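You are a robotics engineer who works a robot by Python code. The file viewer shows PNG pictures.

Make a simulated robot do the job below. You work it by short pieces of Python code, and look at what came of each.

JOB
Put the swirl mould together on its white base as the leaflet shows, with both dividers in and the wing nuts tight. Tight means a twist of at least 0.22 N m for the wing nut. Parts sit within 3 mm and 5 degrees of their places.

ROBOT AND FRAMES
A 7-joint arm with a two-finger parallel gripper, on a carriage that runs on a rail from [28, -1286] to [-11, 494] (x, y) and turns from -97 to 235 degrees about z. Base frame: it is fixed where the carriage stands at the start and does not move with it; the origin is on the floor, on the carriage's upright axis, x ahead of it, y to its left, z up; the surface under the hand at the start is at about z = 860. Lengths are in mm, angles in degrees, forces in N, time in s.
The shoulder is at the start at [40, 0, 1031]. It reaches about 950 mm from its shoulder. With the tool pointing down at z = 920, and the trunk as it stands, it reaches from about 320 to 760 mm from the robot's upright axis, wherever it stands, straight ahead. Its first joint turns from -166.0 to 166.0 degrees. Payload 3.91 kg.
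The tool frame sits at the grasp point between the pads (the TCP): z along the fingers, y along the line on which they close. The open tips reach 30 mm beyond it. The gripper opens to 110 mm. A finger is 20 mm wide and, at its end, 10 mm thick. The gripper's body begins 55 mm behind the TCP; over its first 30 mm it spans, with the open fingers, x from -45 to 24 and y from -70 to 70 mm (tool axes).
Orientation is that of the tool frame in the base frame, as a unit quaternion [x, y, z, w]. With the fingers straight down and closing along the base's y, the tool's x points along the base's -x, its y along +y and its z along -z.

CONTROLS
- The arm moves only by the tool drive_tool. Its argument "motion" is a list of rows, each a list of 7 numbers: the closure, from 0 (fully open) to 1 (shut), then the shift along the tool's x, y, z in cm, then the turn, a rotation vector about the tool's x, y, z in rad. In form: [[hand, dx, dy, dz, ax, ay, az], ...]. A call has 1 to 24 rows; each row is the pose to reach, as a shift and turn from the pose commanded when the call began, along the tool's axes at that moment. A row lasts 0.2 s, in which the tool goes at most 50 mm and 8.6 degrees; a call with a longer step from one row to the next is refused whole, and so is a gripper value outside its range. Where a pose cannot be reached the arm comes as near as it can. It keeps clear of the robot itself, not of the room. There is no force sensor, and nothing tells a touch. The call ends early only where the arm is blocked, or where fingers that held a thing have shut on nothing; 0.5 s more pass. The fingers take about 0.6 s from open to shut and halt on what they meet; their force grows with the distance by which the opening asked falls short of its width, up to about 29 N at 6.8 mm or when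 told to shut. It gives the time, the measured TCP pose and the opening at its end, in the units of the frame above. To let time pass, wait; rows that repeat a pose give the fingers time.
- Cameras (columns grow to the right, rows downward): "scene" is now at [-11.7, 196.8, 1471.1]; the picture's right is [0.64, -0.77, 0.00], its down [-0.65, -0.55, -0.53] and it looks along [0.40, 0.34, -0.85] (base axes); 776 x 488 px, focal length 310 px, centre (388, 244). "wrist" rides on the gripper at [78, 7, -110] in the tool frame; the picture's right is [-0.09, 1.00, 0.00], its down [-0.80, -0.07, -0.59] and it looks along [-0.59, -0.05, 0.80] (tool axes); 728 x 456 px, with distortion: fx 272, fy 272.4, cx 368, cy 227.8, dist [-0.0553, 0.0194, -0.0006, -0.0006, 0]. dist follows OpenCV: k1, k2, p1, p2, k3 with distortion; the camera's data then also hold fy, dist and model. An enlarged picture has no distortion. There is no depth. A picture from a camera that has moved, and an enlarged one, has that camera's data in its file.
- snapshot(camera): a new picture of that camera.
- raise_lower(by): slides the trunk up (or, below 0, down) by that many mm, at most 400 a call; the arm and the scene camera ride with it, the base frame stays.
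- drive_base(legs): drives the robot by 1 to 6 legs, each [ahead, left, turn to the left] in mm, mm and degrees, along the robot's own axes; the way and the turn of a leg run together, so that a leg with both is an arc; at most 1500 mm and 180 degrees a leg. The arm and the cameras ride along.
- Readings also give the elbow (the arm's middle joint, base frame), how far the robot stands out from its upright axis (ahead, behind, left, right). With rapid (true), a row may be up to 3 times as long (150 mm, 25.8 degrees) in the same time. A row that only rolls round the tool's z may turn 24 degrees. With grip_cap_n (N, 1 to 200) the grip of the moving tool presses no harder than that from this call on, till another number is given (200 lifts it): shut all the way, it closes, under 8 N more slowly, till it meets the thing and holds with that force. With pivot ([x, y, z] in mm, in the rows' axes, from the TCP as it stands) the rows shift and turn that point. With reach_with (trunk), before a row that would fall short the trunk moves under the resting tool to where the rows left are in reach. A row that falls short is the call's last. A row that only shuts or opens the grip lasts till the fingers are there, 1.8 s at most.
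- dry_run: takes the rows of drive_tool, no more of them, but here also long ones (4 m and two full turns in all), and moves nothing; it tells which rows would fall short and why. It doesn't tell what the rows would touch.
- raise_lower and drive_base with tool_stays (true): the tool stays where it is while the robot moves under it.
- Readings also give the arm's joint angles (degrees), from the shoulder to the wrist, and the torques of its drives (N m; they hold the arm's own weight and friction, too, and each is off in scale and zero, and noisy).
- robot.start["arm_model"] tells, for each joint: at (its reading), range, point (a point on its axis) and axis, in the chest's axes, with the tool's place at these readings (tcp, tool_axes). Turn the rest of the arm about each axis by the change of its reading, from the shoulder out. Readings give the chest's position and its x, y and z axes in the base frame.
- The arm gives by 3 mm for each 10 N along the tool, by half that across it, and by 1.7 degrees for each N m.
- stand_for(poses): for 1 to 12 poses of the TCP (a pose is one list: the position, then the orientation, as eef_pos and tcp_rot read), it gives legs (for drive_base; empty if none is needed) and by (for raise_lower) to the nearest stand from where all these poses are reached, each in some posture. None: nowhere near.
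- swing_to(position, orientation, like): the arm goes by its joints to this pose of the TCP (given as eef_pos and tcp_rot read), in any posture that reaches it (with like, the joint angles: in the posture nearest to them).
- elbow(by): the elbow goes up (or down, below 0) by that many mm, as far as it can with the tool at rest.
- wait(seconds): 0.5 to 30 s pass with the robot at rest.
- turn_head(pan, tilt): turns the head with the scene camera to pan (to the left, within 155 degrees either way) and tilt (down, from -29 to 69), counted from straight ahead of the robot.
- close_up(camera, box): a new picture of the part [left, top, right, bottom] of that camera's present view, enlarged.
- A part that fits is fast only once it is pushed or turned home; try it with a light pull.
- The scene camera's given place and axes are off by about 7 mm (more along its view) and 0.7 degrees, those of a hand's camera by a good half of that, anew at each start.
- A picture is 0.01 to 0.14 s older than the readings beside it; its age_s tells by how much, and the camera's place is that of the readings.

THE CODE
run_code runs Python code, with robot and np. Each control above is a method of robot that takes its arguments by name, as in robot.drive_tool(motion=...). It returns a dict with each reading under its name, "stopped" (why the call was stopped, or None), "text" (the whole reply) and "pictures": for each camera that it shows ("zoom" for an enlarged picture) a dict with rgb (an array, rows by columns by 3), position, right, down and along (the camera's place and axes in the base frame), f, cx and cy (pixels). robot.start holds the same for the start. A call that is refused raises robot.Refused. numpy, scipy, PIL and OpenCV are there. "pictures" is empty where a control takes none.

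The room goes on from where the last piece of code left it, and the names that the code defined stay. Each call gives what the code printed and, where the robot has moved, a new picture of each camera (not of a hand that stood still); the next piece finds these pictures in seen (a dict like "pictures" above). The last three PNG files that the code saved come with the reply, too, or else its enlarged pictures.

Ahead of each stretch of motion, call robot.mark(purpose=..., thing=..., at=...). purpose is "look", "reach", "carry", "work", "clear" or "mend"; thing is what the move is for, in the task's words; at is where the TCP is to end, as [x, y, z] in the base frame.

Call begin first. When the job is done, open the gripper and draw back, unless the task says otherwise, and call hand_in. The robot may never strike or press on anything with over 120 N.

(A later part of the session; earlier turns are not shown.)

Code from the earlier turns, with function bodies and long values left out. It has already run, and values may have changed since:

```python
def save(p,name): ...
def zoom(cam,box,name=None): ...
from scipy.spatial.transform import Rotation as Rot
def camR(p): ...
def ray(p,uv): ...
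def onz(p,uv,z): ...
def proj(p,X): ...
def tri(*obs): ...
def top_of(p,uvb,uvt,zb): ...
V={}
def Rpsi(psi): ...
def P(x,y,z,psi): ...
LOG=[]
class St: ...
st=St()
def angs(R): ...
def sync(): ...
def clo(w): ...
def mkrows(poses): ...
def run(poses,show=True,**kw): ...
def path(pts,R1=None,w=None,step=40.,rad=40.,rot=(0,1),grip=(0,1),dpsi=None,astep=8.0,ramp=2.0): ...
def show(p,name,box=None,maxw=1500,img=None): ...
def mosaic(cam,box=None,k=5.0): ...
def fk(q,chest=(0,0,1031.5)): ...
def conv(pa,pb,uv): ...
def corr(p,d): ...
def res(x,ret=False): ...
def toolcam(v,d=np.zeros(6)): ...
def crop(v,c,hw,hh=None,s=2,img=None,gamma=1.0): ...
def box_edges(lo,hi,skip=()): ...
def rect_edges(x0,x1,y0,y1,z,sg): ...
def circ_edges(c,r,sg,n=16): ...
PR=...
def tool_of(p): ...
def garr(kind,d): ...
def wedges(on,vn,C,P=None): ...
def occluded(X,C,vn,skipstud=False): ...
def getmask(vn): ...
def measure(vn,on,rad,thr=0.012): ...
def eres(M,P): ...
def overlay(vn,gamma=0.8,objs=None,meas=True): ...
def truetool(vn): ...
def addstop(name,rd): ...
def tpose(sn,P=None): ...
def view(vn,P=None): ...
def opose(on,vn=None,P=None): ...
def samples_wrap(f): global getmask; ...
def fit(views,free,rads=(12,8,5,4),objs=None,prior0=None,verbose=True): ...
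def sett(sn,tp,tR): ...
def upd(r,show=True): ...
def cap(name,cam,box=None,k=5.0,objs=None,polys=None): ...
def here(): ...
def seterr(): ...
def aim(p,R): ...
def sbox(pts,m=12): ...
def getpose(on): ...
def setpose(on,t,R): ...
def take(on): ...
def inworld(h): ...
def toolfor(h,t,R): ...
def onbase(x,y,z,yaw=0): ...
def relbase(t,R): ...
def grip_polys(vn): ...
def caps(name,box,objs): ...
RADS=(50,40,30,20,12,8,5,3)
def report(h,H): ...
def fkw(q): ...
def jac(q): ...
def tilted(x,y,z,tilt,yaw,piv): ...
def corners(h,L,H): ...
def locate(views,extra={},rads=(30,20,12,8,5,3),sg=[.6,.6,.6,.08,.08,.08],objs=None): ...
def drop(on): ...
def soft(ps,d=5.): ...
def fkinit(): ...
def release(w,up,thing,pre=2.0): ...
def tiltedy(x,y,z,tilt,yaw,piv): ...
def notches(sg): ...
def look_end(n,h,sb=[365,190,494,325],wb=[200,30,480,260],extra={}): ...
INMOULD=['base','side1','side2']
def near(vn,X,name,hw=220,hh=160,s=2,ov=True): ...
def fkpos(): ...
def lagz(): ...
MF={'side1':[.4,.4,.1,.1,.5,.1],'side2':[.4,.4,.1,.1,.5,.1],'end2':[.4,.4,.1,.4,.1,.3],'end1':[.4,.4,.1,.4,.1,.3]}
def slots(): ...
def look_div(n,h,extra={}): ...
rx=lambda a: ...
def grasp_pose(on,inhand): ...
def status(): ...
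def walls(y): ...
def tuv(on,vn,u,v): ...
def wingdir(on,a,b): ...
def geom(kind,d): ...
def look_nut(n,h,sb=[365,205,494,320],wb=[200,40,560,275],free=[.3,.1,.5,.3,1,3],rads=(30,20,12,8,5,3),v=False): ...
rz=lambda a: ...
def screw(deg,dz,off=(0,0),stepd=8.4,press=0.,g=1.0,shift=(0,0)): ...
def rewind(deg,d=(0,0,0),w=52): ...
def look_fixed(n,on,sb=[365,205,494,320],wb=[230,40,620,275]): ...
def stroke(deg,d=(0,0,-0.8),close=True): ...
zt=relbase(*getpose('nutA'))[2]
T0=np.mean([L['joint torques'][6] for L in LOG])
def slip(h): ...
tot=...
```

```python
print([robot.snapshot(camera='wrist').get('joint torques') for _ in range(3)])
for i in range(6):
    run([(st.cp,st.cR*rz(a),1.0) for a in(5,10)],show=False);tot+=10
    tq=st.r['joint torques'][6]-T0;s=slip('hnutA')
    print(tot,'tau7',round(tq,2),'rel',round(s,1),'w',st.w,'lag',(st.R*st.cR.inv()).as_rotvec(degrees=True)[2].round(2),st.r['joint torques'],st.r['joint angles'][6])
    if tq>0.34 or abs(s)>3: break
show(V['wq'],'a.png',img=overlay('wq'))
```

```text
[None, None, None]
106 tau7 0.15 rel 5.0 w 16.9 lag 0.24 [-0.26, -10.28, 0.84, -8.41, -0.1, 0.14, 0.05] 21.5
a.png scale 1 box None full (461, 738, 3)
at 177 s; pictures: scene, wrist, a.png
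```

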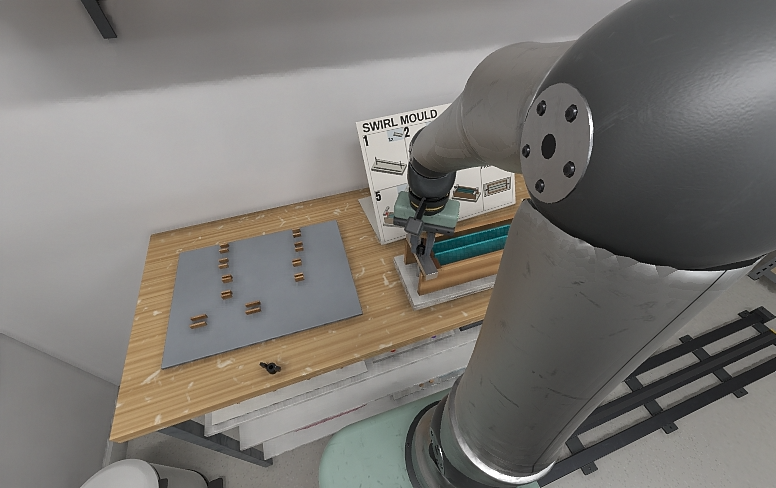

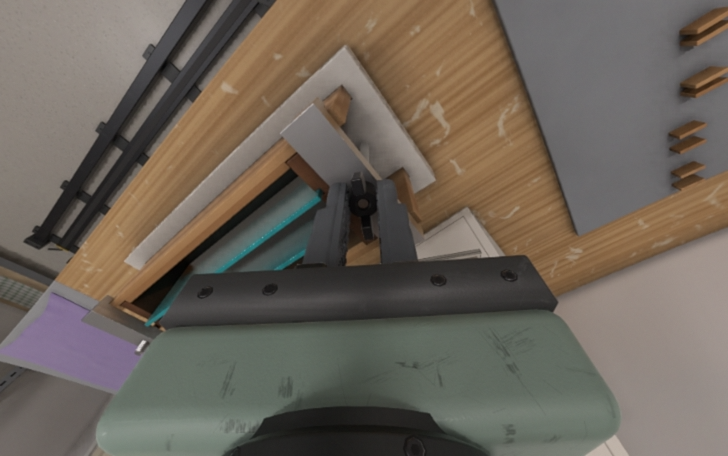

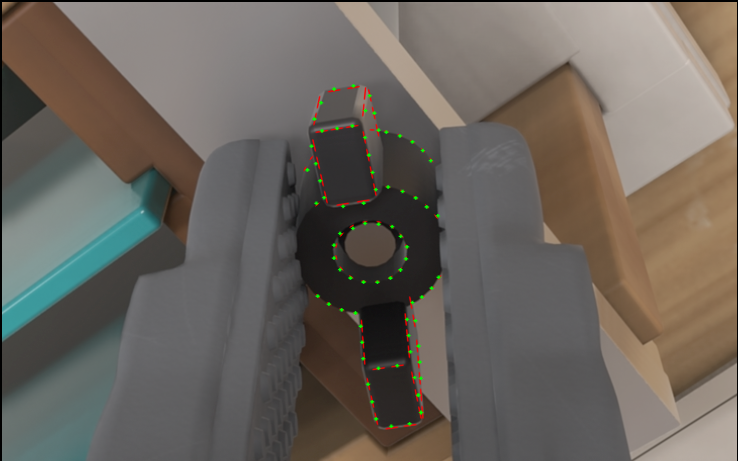

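```python
def slip(h,lo=0,hi=0):
    cap('wq','wrist',[290,155,436,247],objs=[h]);best=None;p0=PR[h].copy()
    for a in np.arange(lo,hi+0.1,5):
        PR[h]=p0.copy();PR[h][5]+=a
        Ms=fit(['wq'],{h:[1,.2,.3,.3,.5,15]},rads=(20,12,6,3),verbose=False);sc=sum((abs(M['r'])<1.5).sum() for M in Ms)
        if best is None or sc>best[0]: best=(sc,PR[h].copy())
    PR[h]=best[1];return PR[h][5]
def tstep(h,deg):
    n=int(np.ceil(deg/7));run([(st.cp,st.cR*rz(deg*i/n),1.0) for i in range(1,n+1)],show=False)
    tq=st.r['joint torques'][6]-T0;s=slip(h,0,min(deg,25))
    print('tau7',round(tq,2),'rel',round(s,1),'nut yaw',round(angs(st.R)[2]+s,1),'w',st.w,'lag',(st.R*st.cR.inv()).as_rotvec(degrees=True)[2].round(2),st.r['joint torques'],st.r['joint angles'][6])
    return tq,s
for d in(20,6,6,6,6):
    tq,s=tstep('hnutA',d)
    if tq>0.33 or st.w>19: break
show(V['wq'],'a.png',img=overlay('wq',meas=False))
```

```text
tau7 0.17 rel 20.8 nut yaw -31.8 w 15.9 lag 0.39 [0.52, -9.46, -0.08, -7.31, -0.44, 0.06, 0.07] 41.4
tau7 0.29 rel 22.0 nut yaw -36.7 w 15.9 lag 0.34 [-0.03, -9.33, 0.33, -7.46, 0.19, -0.03, 0.19] 47.3
tau7 0.29 rel 23.0 nut yaw -41.4 w 15.9 lag 0.59 [-0.26, -9.2, 0.37, -7.33, 0.34, -0.02, 0.19] 53.0
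tau7 0.4 rel 23.6 nut yaw -46.4 w 15.9 lag 1.05 [-0.05, -9.18, 0.44, -7.18, 0.31, -0.12, 0.3] 58.7
a.png scale 1 box None full (461, 738, 3)
at 180 s; pictures: scene, wrist, a.png
```

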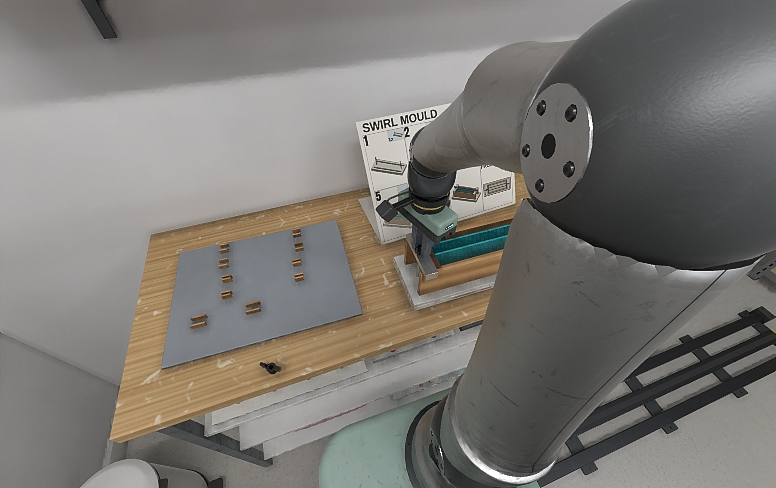

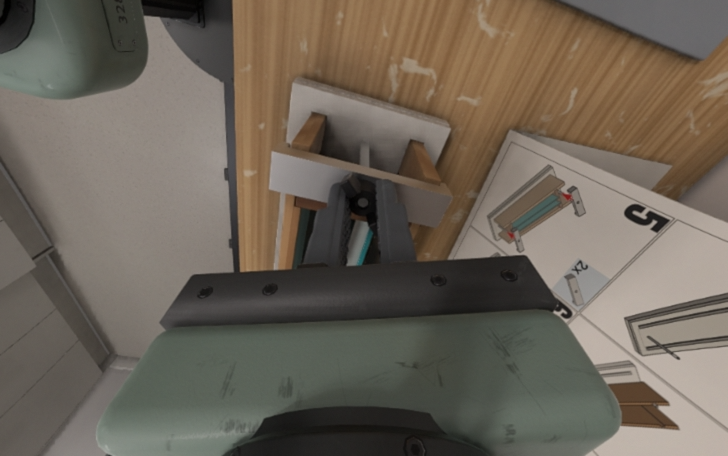

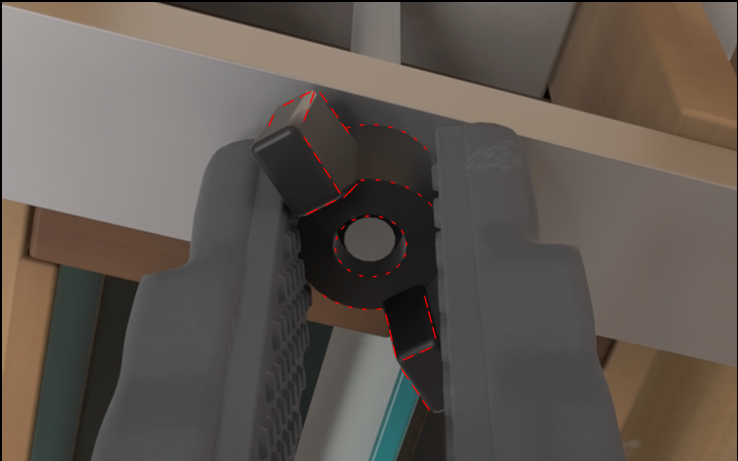

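```python
setpose('nutA',*onbase(0.25,143.9,101.3,-46.2));INMOULD.append('nutA');MF['nutA']=[.3,.3,.6,.3,.3,3]
robot.mark(purpose='clear',thing='first wing nut',at=[368,396,1048])
c=st.cp.copy();R=st.cR*rz(-1)
run([(c,st.cR,clo(34)),(c+[0,0,8],R,clo(34)),(c+[0,0,26],R,clo(34)),(c+[0,0,42],R,clo(34))])
cap('w70','wrist',[150,40,520,275],objs=list(INMOULD));caps('s70',[365,205,494,320],list(INMOULD))
locate(['w70','s70'],{k:MF[k] for k in('side1','side2','end2','bar2','div1','div2','nutA')},rads=RADS);status()
near('s70',onbase(0,144,90)[0],'b.png',130,130,3,False)
PR['nutB'][3:5]=0
g,Rg=grasp_pose('nutB',[0,0,-18.6,0,0,0]);print(g,angs(Rg))
st.ep=np.array([-1.5,-2.3,-0.3]);st.eR=Rot.from_rotvec([0.0,0.35,0.1],degrees=True)
p,R=aim(g+[0,0,27],Rg)
robot.mark(purpose='reach',thing='second wing nut',at=[float(x) for x in g])
run(path([(352,450,1052),(p[0],p[1],985),p],R,w=34,rad=40,rot=(0.0,0.9),step=46,ramp=1.5,astep=8.4))
cap('w71','wrist',[130,60,480,275],objs=['nutB'])
caps('s71',[230,305,359,386],['nutB'])
locate(['w71','s71'],{'nutB':[.1,.1,.1,0,0,1]},rads=RADS)
show(V['w71'],'a.png',img=overlay('w71'),maxw=1100)
```

```text
n93 t 181.9 stopped None read [ 366.2  397.8 1049.4] [  0.36   0.31 -69.96] w 34.1 | cmd [ 365.72  398.54 1048.34] err [ 0.48 -0.74  1.06] [0.17 0.34 0.05]
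   q [4.3, -2.8, -6.9, 124.9, 0.0, 58.3, 59.4] tau [-0.24, -6.67, 0.84, -6.4, 0.01, -0.06, -0.15] chest [-10.3, 460.6, 1032.3]
t.n93 [ 1.4  -1.03 -0.87  0.11  0.02 -0.14] +- [0.17 0.18 0.28 0.06 0.06 0.05]
v.s70 [-0.62 -0.11  0.51  0.03 -0.03  0.01] +- [0.38 0.38 0.46 0.03 0.03 0.04]
side1 [411.55 251.71 960.71  -0.02  -0.57  -0.15] +- [0.19 0.17 0.1  0.09 0.32 0.08]
side2 [323.28 252.45 960.91  -0.08  -0.18 179.89] +- [0.19 0.18 0.1  0.09 0.24 0.08]
end2 [367.49 371.97 960.8    0.36  -0.18  89.5 ] +- [0.14 0.18 0.1  0.05 0.1  0.25]
bar2 [367.   395.62 973.26   0.04   0.25  90.  ] +- [0.14 0.15 0.31 0.25 0.3  0.13]
div1 [380.94 252.11 970.89  -0.1   -0.48  -0.27] +- [0.18 0.31 0.25 0.18 0.02 0.09]
div2 [353.75 252.21 970.74  -0.09  -0.    -0.17] +- [0.22 0.33 0.36 0.24 0.02 0.09]
nutA [367.76 396.19 986.83   0.11   0.04 -45.05] +- [0.13 0.15 0.27 0.25 0.26 0.29]
{'w70': (305, 314, 0.54), 's70': (273, 274, 0.39)}
fit-fk [ 1.04  0.15  0.9   0.04 -0.07  0.13]
err now [ 1.88 -1.77  0.2 ] [ 0.28  0.37 -0.08]
side1 [44.32 -0.22 75.15 -0.02 -0.57  0.02]
side2 [ -43.95    0.25   75.35   -0.08   -0.18 -179.94]
end2 [ -0.09 119.9   75.23   0.36  -0.18  89.67]
end1 [   0.01 -120.36   75.47   -0.03   -0.18  -90.12]
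div1 [13.72  0.08 85.32 -0.1  -0.48 -0.09]
div2 [-13.47   0.1   85.18  -0.09  -0.     0.01]
bar1 [   1.27 -144.93   87.84    0.02    0.41  -89.98]
bar2 [ -0.65 143.55  87.69   0.04   0.25  90.18]
nutA [  0.11 144.13 101.27   0.11   0.04 -44.88]
[263.44 735.34 892.06] [-0.    0.   59.46]
n94 t 185.9 stopped None read [265.1 735.6 920.7] [-0.11  0.2  59.23] w 34.1 | cmd [264.94 737.64 919.36] err [ 0.16 -2.04  1.34] [-0.11  0.55 -0.13]
   q [-34.1, 13.1, 16.2, 131.3, -5.9, 36.4, -4.1] tau [0.11, -11.34, 1.05, -4.78, 0.08, -0.05, -0.08] chest [-10.3, 460.5, 1032.0]
t.n94 [-0.    0.29 -0.9   0.05  0.03 -0.05] +- [0.17 0.2  0.43 0.08 0.08 0.08]
v.s71 [-0.32  0.11  0.28 -0.   -0.01 -0.01] +- [0.4  0.4  0.48 0.04 0.04 0.05]
nutB [263.44 735.33 873.45   0.     0.    59.22] +- [0.1  0.1  0.1  0.24]
{'w71': (94, 95, 0.47), 's71': (63, 63, 0.23)}
fit-fk [ 0.22  0.15  0.31 -0.04 -0.02  0.05]
err now [ 0.16 -1.75  0.44] [-0.06  0.58 -0.19]
a.png scale 0.6041 box None full (1115, 1821, 3)
at 186 s; pictures: scene, wrist, b.png, a.png
```

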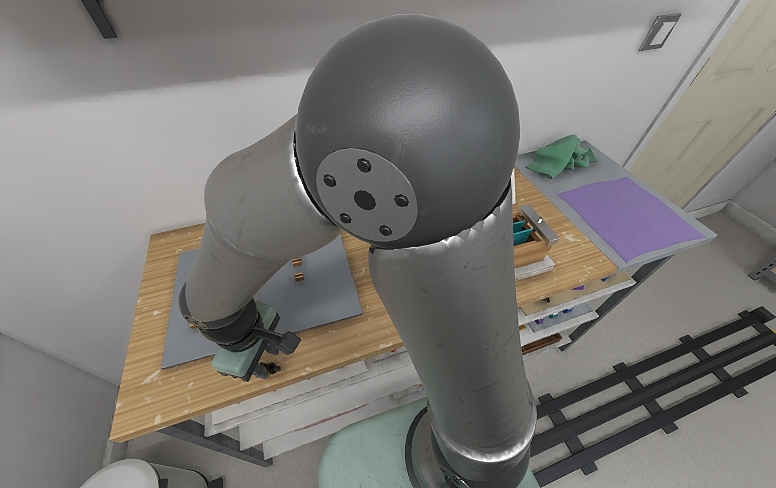

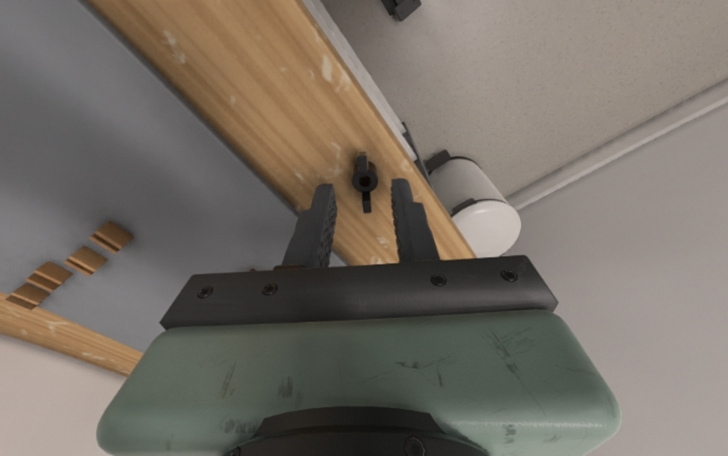

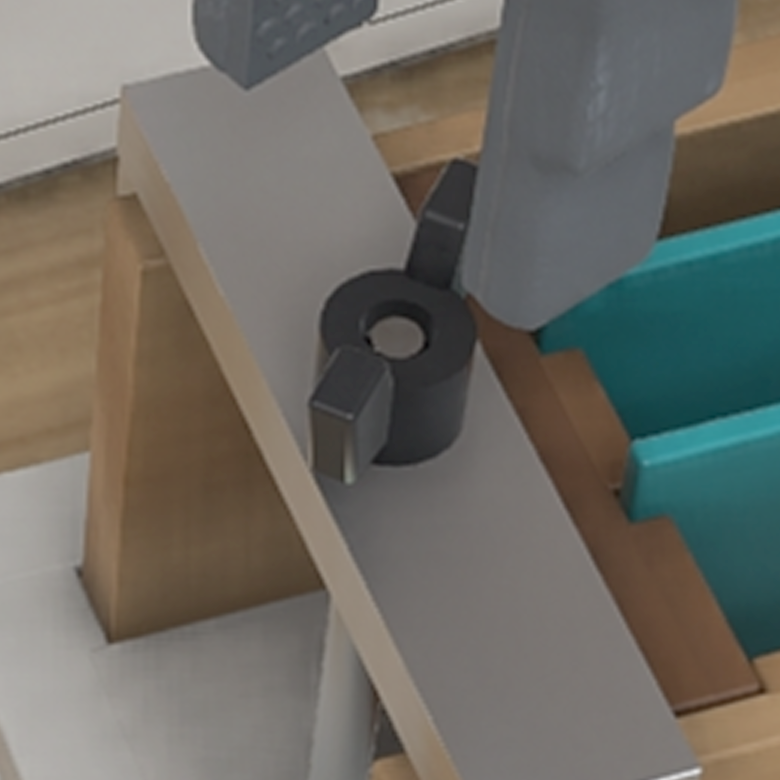

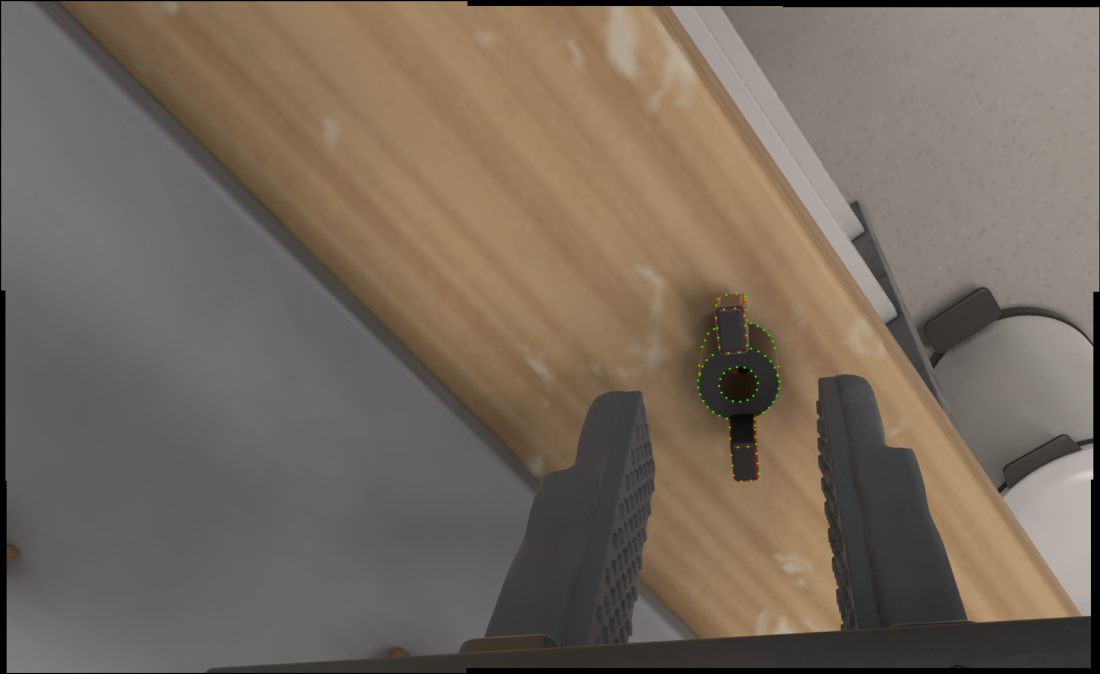

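```python
g,Rg=grasp_pose('nutB',[0,0,-19.0,0,0,0])
st.ep=np.array([0.6,-1.5,0.3])
p,R=aim(g+[0,0,3],Rg)
run(soft(path([p],R,step=14,rot=(0,0.6),w=26),3))
cap('w72','wrist',[290,150,436,250],objs=['nutB'])
locate(['w72'],{},rads=RADS,sg=[.6,.6,.4,.08,.08,.08]);print('off',here()[0]-g)
p,R=aim(g,Rg)
run([(p,R,clo(22)),(p,R,1.0)])
cap('w73','wrist',[290,150,436,250],objs=['nutB'])
caps('s73',[230,305,359,386],['nutB'])
locate(['w73','s73'],{'nutB':[1,1,.2,1,1,2]},rads=RADS);take('nutB')
show(V['w73'],'b.png',img=overlay('w73'),maxw=1500)
assert 15<st.w<19 and abs(PR['hnutB'][0])<2.5
PR['hnutB'][3]=0.15
st.ep=np.array([1.3,-2.5,-0.5]);st.eR=Rot.from_rotvec([0.0,0.45,0.0],degrees=True)
p,R=aim(*toolfor('hnutB',*onbase(0,-144.2,120,110+PR['hnutB'][5])))
c=st.cp
ps=soft(path([(c[0],c[1],985),(310,490,1060),(p[0],p[1],1056),p],R,rad=25,rot=(0.1,0.85),step=47,ramp=1.5))
print(len(ps));assert all(a[2]>1050 or a[1]<300 or a[1]>470 for a,b,_ in ps)
print(robot.dry_run(motion=mkrows(ps))['text'])
robot.mark(purpose='carry',thing='second wing nut',at=[367,108,1010])
run(ps);print(st.r.get("joints allow a turn about the tool's z of"))
ob=INMOULD+['hnutB']
cap('w74','wrist',[200,40,540,275],objs=ob)
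locate(['w74'],dict({k:MF[k] for k in('side1','side2','end1','bar1')},hnutB=[.3,.1,.3,.3,1,1]),rads=RADS);report('hnutB',14)
show(V['w74'],'a.png',img=overlay('w74'),maxw=1500)
```

```text
n95 t 187.1 stopped None read [262.  734.5 897.3] [ 0.04  0.16 59.49] w 27.1 | cmd [262.84 736.83 895.15] err [-0.84 -2.33  2.15] [-0.02  0.73  0.08]
   q [-34.9, 16.1, 15.5, 132.6, -7.7, 32.2, -2.6] tau [-0.36, -11.24, 1.49, -4.26, -0.13, -0.02, -0.06] chest [-10.2, 460.6, 1032.0]
t.n95 [ 1.38  0.39 -1.21  0.01  0.04 -0.09] +- [0.12 0.15 0.31 0.08 0.08 0.07]
{'w72': (99, 99, 0.47)}
fit-fk [ 0.01  0.41  0.47  0.02 -0.05  0.09]
err now [ 0.55 -1.95  0.94] [-0.01  0.78 -0.  ]
off [-0.05 -0.45  3.64]
n96 t 188.0 stopped None read [262.6 734.9 893.5] [ 0.07 -0.36 59.33] w 17.1 | cmd [262.89 737.28 891.51] err [-0.29 -2.38  1.99] [0.06 0.42 0.11]
   q [-35.6, 16.4, 15.1, 133.2, -8.6, 30.9, -1.5] tau [-0.41, -10.98, 1.11, -4.52, -0.1, 0.02, -0.12] chest [-10.2, 460.5, 1032.0]
t.n96 [-0.31 -0.3  -1.58  0.04  0.03  0.  ] +- [0.45 0.46 0.43 0.08 0.08 0.08]
v.s73 [-0.14  0.11  0.35  0.    0.01 -0.01] +- [0.44 0.44 0.49 0.04 0.04 0.05]
nutB [262.85 735.3  873.44  -0.5   -0.1   59.19] +- [0.46 0.46 0.19 0.4  0.43 0.23]
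{'w73': (77, 81, 0.63), 's73': (8, 8, 0.22)}
fit-fk [ 0.34  0.34  0.58 -0.03 -0.03 -0.01]
err now [-0.59 -2.68  0.41] [0.1  0.45 0.11]
hnutB [  0.8   -0.05 -18.48  -0.12   0.64  -0.14]
b.png scale 1 box None full (502, 738, 3)
19
every row is in reach
n97 t 192.3 stopped None read [ 365.1  103.9 1024.7] [  0.54  -0.23 110.11] w 17.1 | cmd [ 365.73  109.39 1024.53] err [-0.63 -5.49  0.17] [-0.12  0.14  0.28]
   q [19.1, 22.4, -35.6, 101.0, 15.2, 61.7, -169.6] tau [-0.88, -14.56, -0.88, -6.69, 0.06, -0.08, -0.08] chest [-10.4, 460.5, 1031.7]
[360.0, -10.0]
t.n97 [ 1.08  0.6  -0.53  0.07  0.06 -0.12] +- [0.16 0.18 0.32 0.07 0.06 0.05]
side1 [411.4  251.91 960.71  -0.03  -0.3   -0.17] +- [0.21 0.23 0.1  0.1  0.21 0.08]
side2 [323.06 252.5  960.92  -0.11   0.03 179.86] +- [0.28 0.2  0.1  0.09 0.27 0.09]
end1 [367.17 130.87 961.02  -0.05  -0.18 -90.35] +- [0.31 0.27 0.1  0.05 0.1  0.28]
bar1 [367.59 107.17 972.98   0.09   0.1  -89.96] +- [0.16 0.16 0.37 0.24 0.35 0.17]
hnutB [  0.84  -0.01 -18.37   0.22   0.37  -0.09] +- [0.15 0.04 0.23 0.24 0.41 0.21]
{'w74': (284, 294, 0.48)}
fit-fk [ 0.3  -0.31 -0.16 -0.04 -0.03  0.05]
err now [ 0.45 -4.89 -0.37] [-0.06  0.19  0.16]
top [  -0.82 -146.59  120.25    0.18   -0.1   110.07] bottom [  -0.8  -146.54  106.25]
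a.png scale 0.8432 box None full (1211, 1779, 3)
at 192 s; pictures: scene, wrist, b.png, a.png
```

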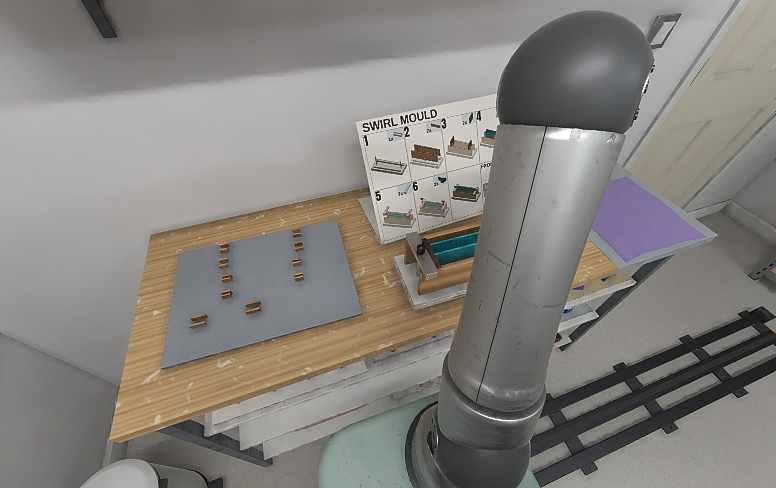

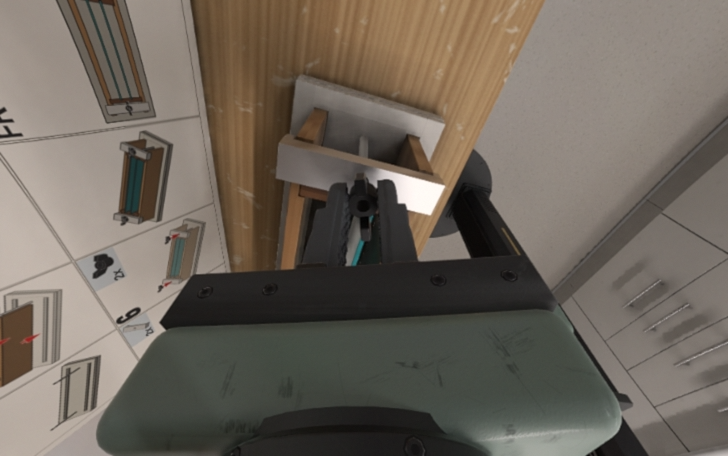

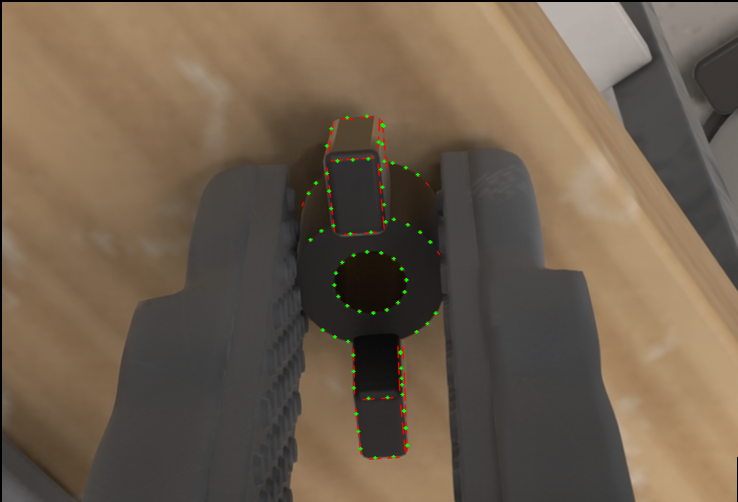

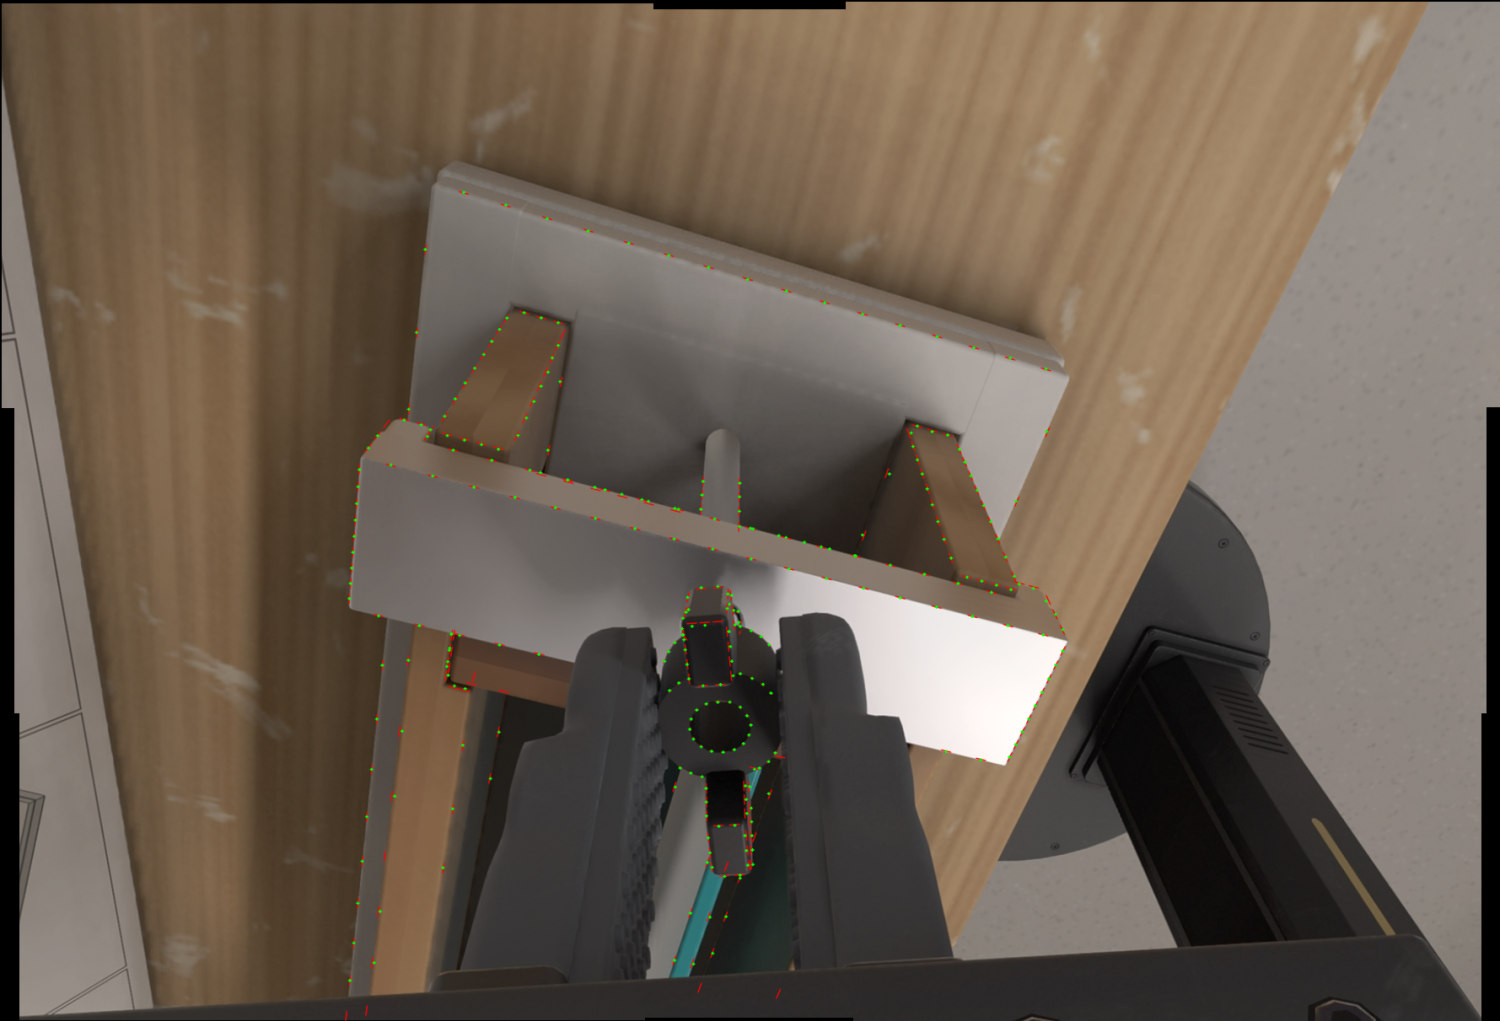

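```python
look_nut(75,'hnutB',sb=None,wb=[200,40,560,275],free=[.2,.05,.2,.3,1,1])
print(st.ep, st.eR.as_rotvec(degrees=True), PR['hnutB'])
print(st.r['joint angles'])
```

```text
t.n97 [ 1.08  0.6  -0.56  0.06  0.06 -0.12] +- [0.09 0.1  0.14 0.05 0.05 0.04]
hnutB [  0.83  -0.   -18.34   0.27   0.31  -0.03] +- [0.11 0.03 0.16 0.24 0.41 0.21]
{'w75': (283, 291, 0.47)}
fit-fk [ 0.3  -0.31 -0.19 -0.05 -0.03  0.05]
err now [ 0.45 -4.89 -0.4 ] [-0.07  0.19  0.16]
top [  -0.82 -146.6   120.25    0.2    -0.03  110.13] bottom [  -0.81 -146.55  106.25]
[ 0.45 -4.89 -0.4 ] [-0.07  0.19  0.16] [  0.83  -0.   -18.34   0.27   0.31  -0.03]
[19.1, 22.4, -35.6, 101.0, 15.2, 61.7, -169.6]
at 192 s; pictures: 1384_zoom.png, 1385_zoom.png, 1386_zoom.png
```

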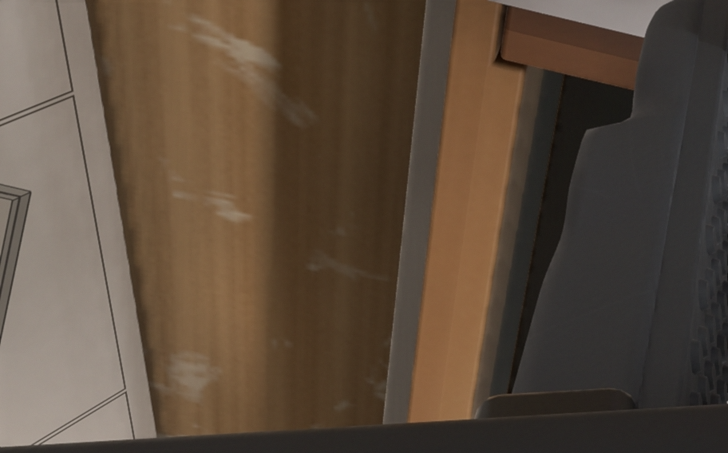

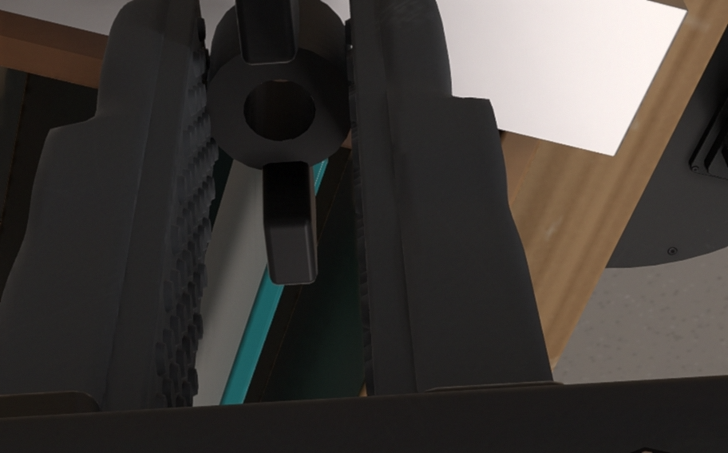

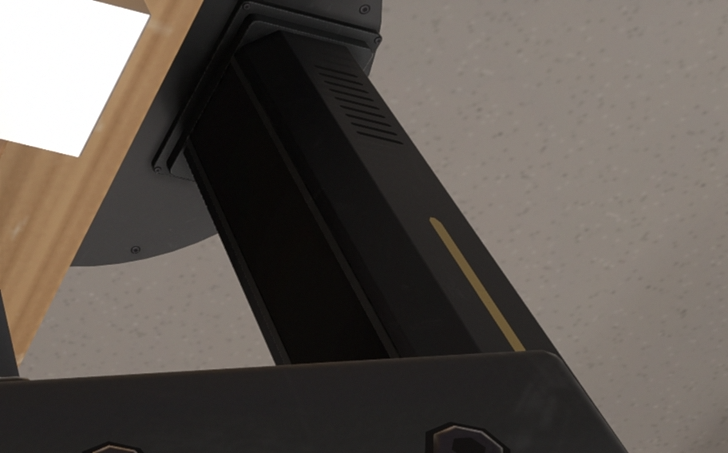

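```python
robot.mark(purpose='carry',thing='second wing nut',at=[367,108,1010])
c=st.cp+np.array([0.3,1.3,-4.5])
run([((st.cp+c)/2,st.cR,1.0),(c,st.cR,1.0)])
look_nut(76,'hnutB',sb=None,wb=[200,40,560,275],free=[.2,.05,.2,.3,1,1])
near('w76',inworld('hnutB')[0],'a.png',hw=380,hh=300,s=1.5,ov=True)
```

```text
n98 t 193.0 stopped None read [ 365.3  106.7 1019.9] [  0.51  -0.07 110.11] w 17.1 | cmd [ 366.03  110.69 1020.03] err [-0.73 -3.99 -0.13] [-0.15  0.3   0.28]
   q [18.9, 22.5, -35.4, 101.8, 15.2, 60.9, -169.5] tau [-0.79, -14.37, -1.24, -6.81, -0.05, 0.11, -0.02] chest [-10.2, 460.6, 1031.7]
t.n98 [ 1.08  0.36 -0.74  0.07 -0.02 -0.13] +- [0.08 0.09 0.14 0.05 0.05 0.04]
hnutB [  0.81  -0.   -18.32   0.32   0.31  -0.13] +- [0.11 0.03 0.16 0.24 0.4  0.2 ]
{'w76': (273, 288, 0.49)}
fit-fk [ 0.46 -0.75  0.4  -0.09 -0.1  -0.06]
err now [ 0.35 -3.63 -0.87] [-0.08  0.27  0.15]
top [  -0.65 -144.06  115.29    0.18    0.1   110.03] bottom [  -0.68 -144.02  101.29]
at 193 s; pictures: scene, wrist, a.png
```

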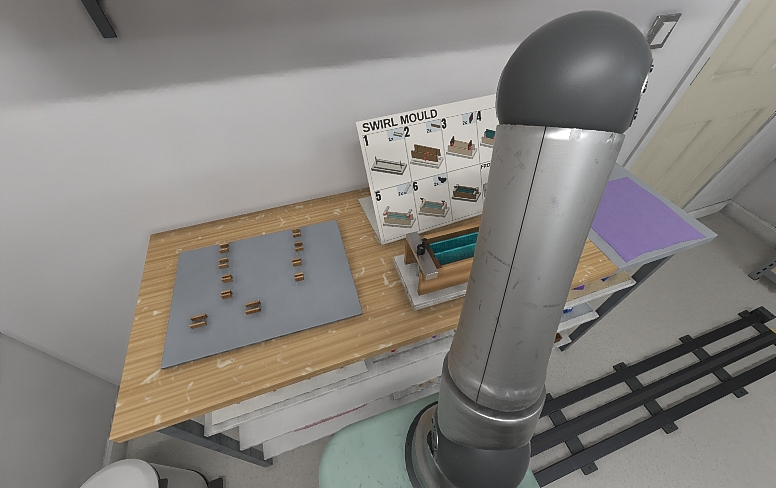

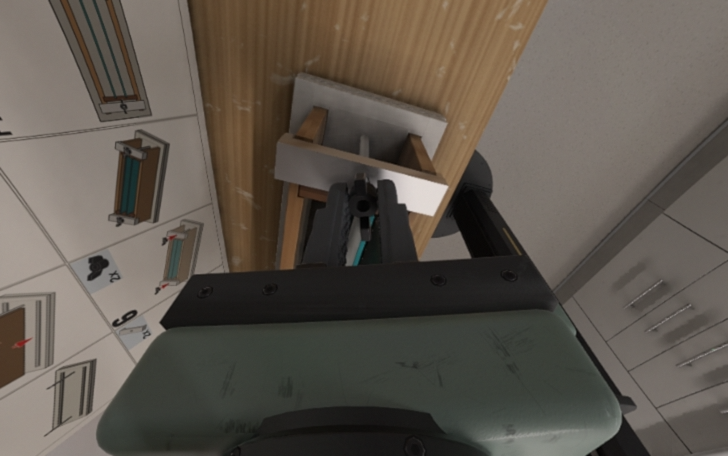

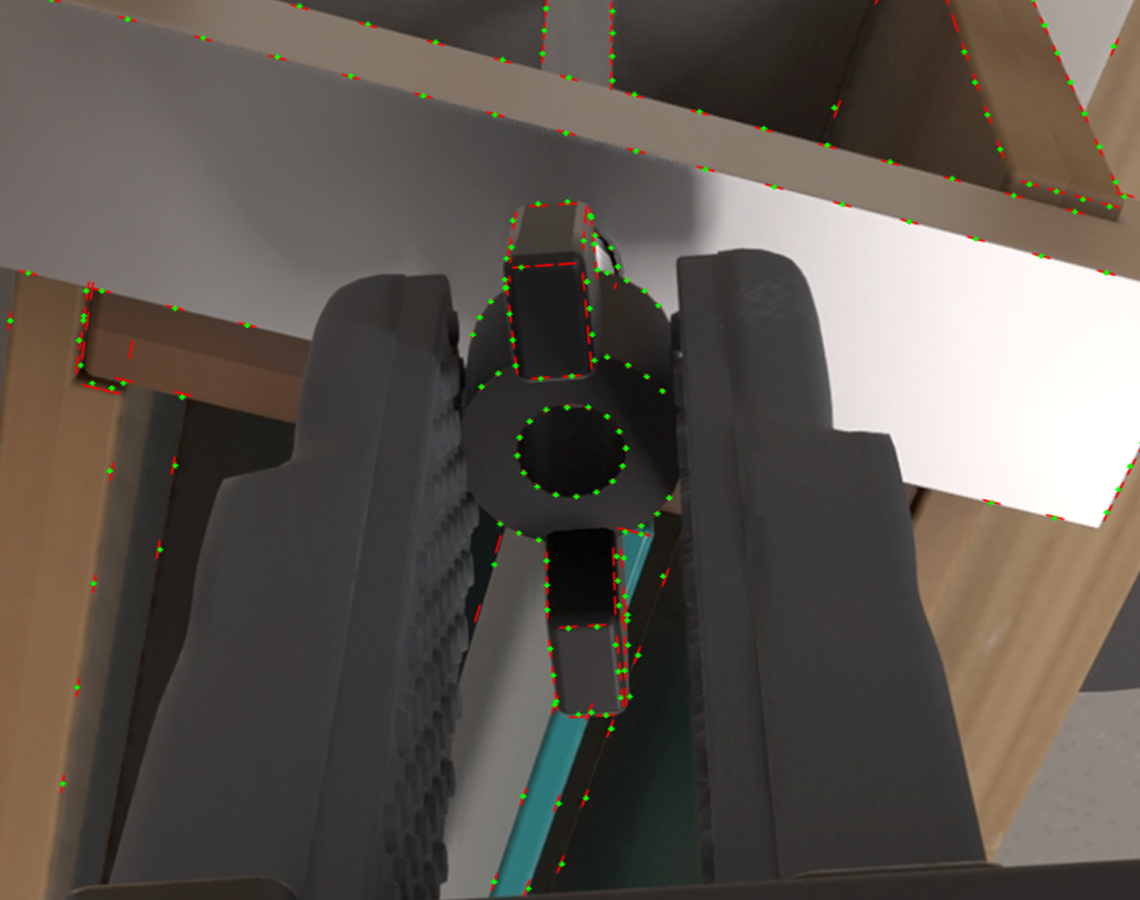

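```python
c0=st.cp.copy()
run([(c0+[0.65,-0.3,-0.7],st.cR,1.0),(c0+[0.65,-0.35,-2.2],st.cR,1.0),(c0+[0.6,-0.4,-4.5],st.cR,1.0)])
print('lag',lagz())
look_nut(77,'hnutB',sb=None,wb=[200,40,560,275],free=[.2,.05,.3,.3,1,1])
near('w77',inworld('hnutB')[0],'a.png',hw=380,hh=300,s=1.5,ov=True)
```

```text
n99 t 193.9 stopped None read [ 366.8  107.6 1017.4] [  0.51  -0.07 110.11] w 17.1 | cmd [ 366.63  110.29 1015.53] err [ 0.17 -2.69  1.87] [-0.15  0.3   0.28]
   q [19.0, 22.8, -35.2, 101.8, 15.3, 60.5, -169.4] tau [-1.42, -14.43, -0.87, -6.1, 0.26, 0.44, -0.07] chest [-10.2, 460.4, 1031.7]
lag 2.123826645093118
t.n99 [ 0.9  -0.81 -1.05  0.07  0.   -0.14] +- [0.08 0.08 0.13 0.05 0.05 0.04]
hnutB [  0.8   -0.   -18.3    0.31   0.48  -0.34] +- [0.13 0.03 0.21 0.25 0.42 0.21]
{'w77': (293, 303, 0.53)}
fit-fk [ 0.32 -0.47  0.16  0.04 -0.05 -0.  ]
err now [ 1.07 -3.49  0.81] [-0.08  0.3   0.14]
top [   0.67 -144.33  112.5     0.02    0.05  109.8 ] bottom [   0.66 -144.33   98.5 ]
at 194 s; pictures: scene, wrist, a.png
```

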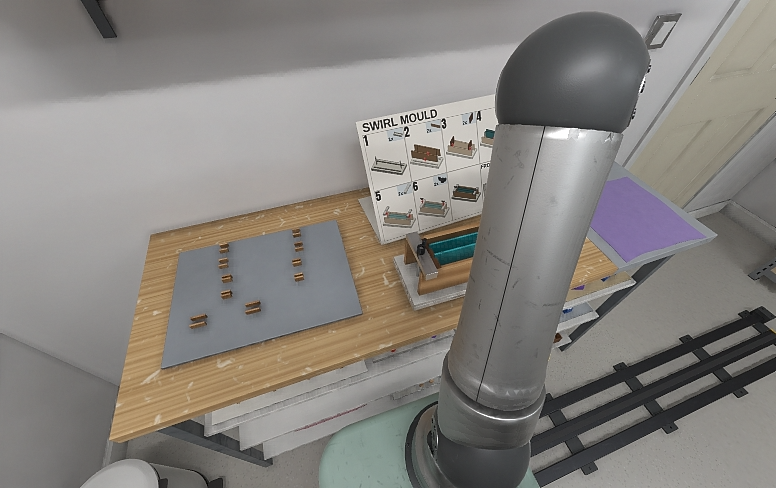

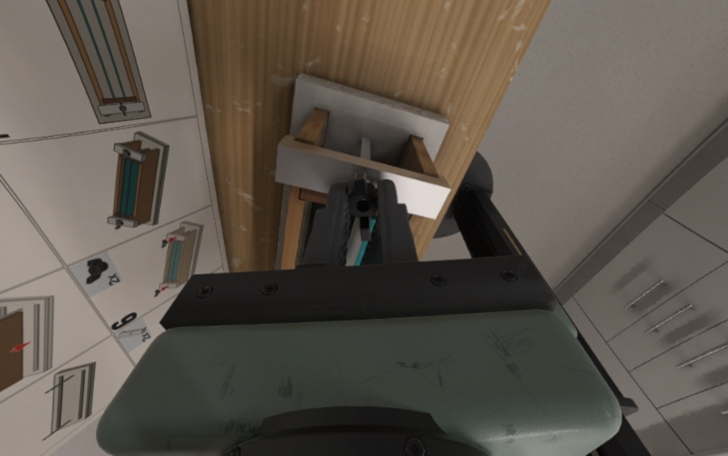

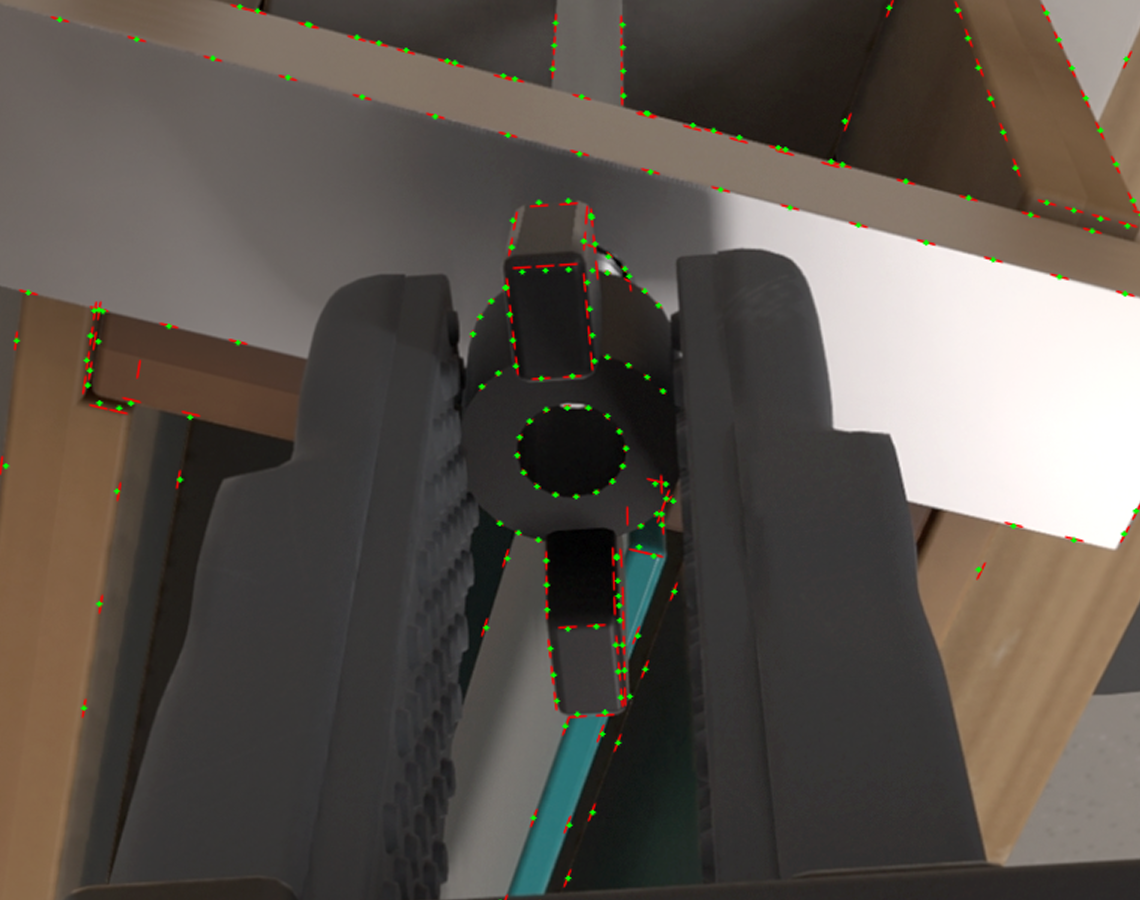

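```python
c0=st.cp.copy()
run([(c0+[-0.4,-0.1,-3.5],st.cR,1.0),(c0+[-0.6,-0.2,-7.0],st.cR,1.0)])
print('lag',lagz())
look_nut(78,'hnutB',sb=None,wb=[200,40,560,275],free=[.2,.05,.5,.3,1,1])
near('w78',inworld('hnutB')[0],'a.png',hw=380,hh=300,s=1.5,ov=True)
```

```text
n100 t 194.5 stopped None read [ 367.7  106.9 1011. ] [  0.35  -0.1  110.2 ] w 17.1 | cmd [ 366.03  110.09 1008.53] err [ 1.67 -3.19  2.47] [-0.31  0.27  0.38]
   q [19.1, 23.2, -35.0, 102.3, 15.5, 59.6, -169.6] tau [-0.96, -10.66, 0.44, -3.93, 0.42, 0.44, -0.16] chest [-10.6, 460.6, 1031.8]
lag 1.3191667581537558
t.n100 [-0.46 -0.51 -0.47 -0.03  0.06 -0.21] +- [0.07 0.08 0.12 0.05 0.05 0.04]
hnutB [  0.78   0.01 -18.33   0.31   0.63  -0.38] +- [0.15 0.03 0.25 0.24 0.43 0.21]
{'w78': (284, 300, 0.56)}
fit-fk [-0.3  -1.    0.47 -0.11 -0.07 -0.04]
err now [ 1.21 -3.7   2.  ] [-0.34  0.33  0.17]
top [   0.2  -144.85  106.65   -0.38    0.03  109.79] bottom [   0.19 -144.95   92.65]
at 195 s; pictures: scene, wrist, a.png
```

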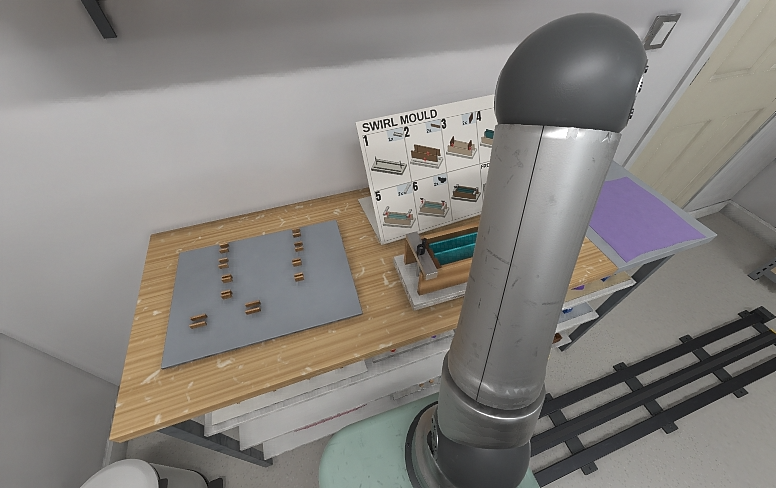

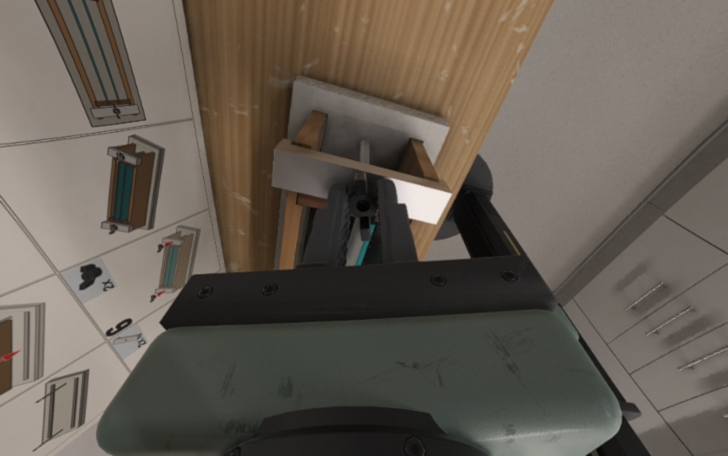

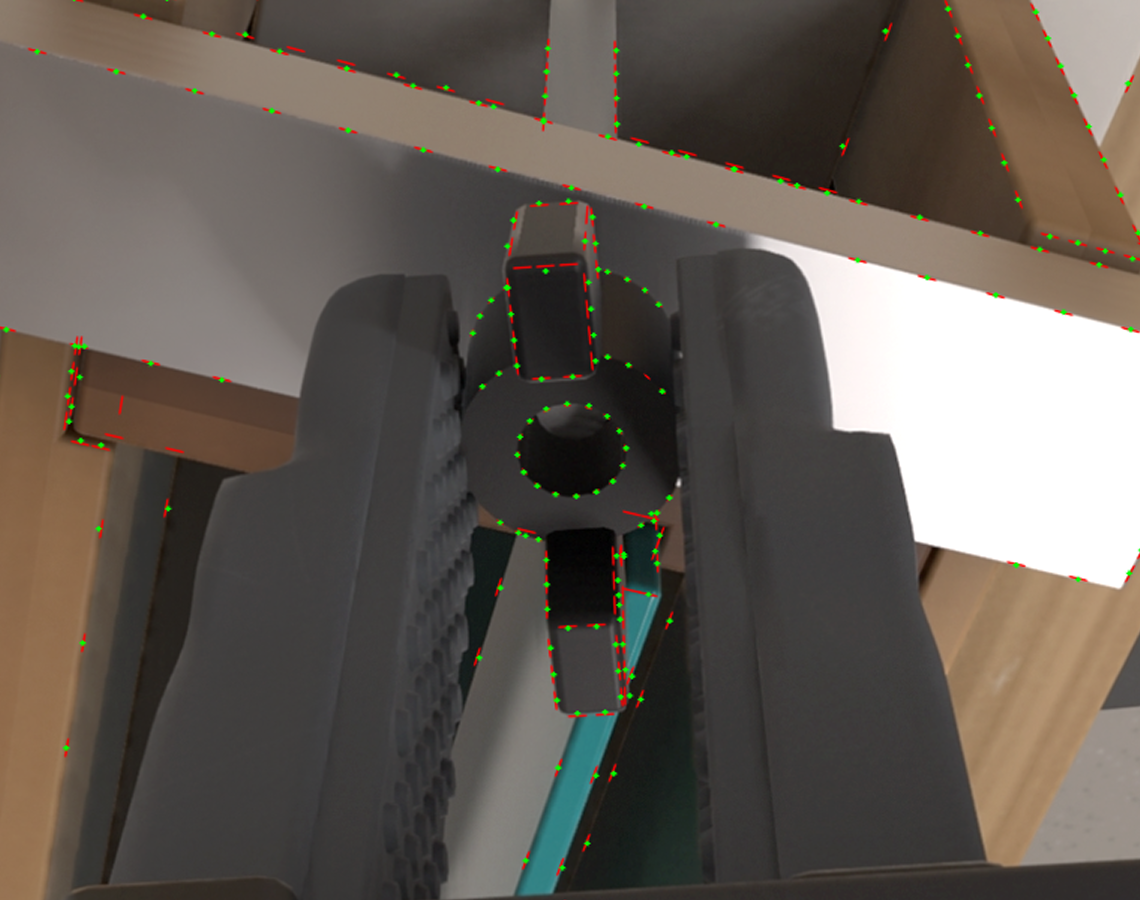

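```python
robot.mark(purpose='work',thing='second wing nut',at=[367,108,1006])
run(screw(338,0.9,off=PR['hnutB'][:2],shift=(0,0.3)))
TOT=338
print('lag',lagz())
look_nut(79,'hnutB',sb=None,wb=[200,40,560,275],free=[.2,.05,.5,.3,1,3])
near('w79',inworld('hnutB')[0],'a.png',hw=380,hh=300,s=1.5,ov=True)
```

```text
n101 t 199.1 stopped None read [ 366.1  108.9 1010.2] [  0.51  -0.04 -62.93] w 17.1 | cmd [ 365.41  111.81 1008.09] err [ 0.69 -2.91  2.11] [-0.15  0.33  0.36]
   q [-4.2, 39.9, -72.8, 102.7, 41.0, 69.6, -17.4] tau [-1.74, -11.99, -3.54, -4.05, 0.26, 0.49, -0.09] chest [-10.4, 460.5, 1032.5]
n102 t 203.5 stopped None read [ 367.1  107.5 1009.2] [  0.31  -0.14 132.2 ] w 17.1 | cmd [ 366.29  110.54 1007.64] err [ 0.81 -3.04  1.56] [-0.34  0.23  0.37]
   q [-6.8, 66.4, -97.4, 102.5, 65.4, 92.0, 130.7] tau [-1.79, -15.16, -5.04, -1.97, -0.09, 1.48, -0.04] chest [-10.4, 460.3, 1032.5]
lag -0.8118639310083609
t.n102 [ 0.18 -0.78 -0.45 -0.01  0.06 -0.12] +- [0.07 0.08 0.15 0.05 0.05 0.03]
hnutB [  0.81   0.01 -18.08   0.22   0.82   0.2 ] +- [0.15 0.03 0.25 0.25 0.35 0.2 ]
{'w79': (302, 327, 0.8)}
fit-fk [-0.26 -0.81  0.52 -0.08 -0.06  0.03]
err now [ 1.   -3.82  1.11] [-0.35  0.3   0.25]
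top [  -0.03 -144.66  105.11   -0.44   -0.46  132.45] bottom [   0.08 -144.77   91.11]
at 203 s; pictures: scene, wrist, a.png
```

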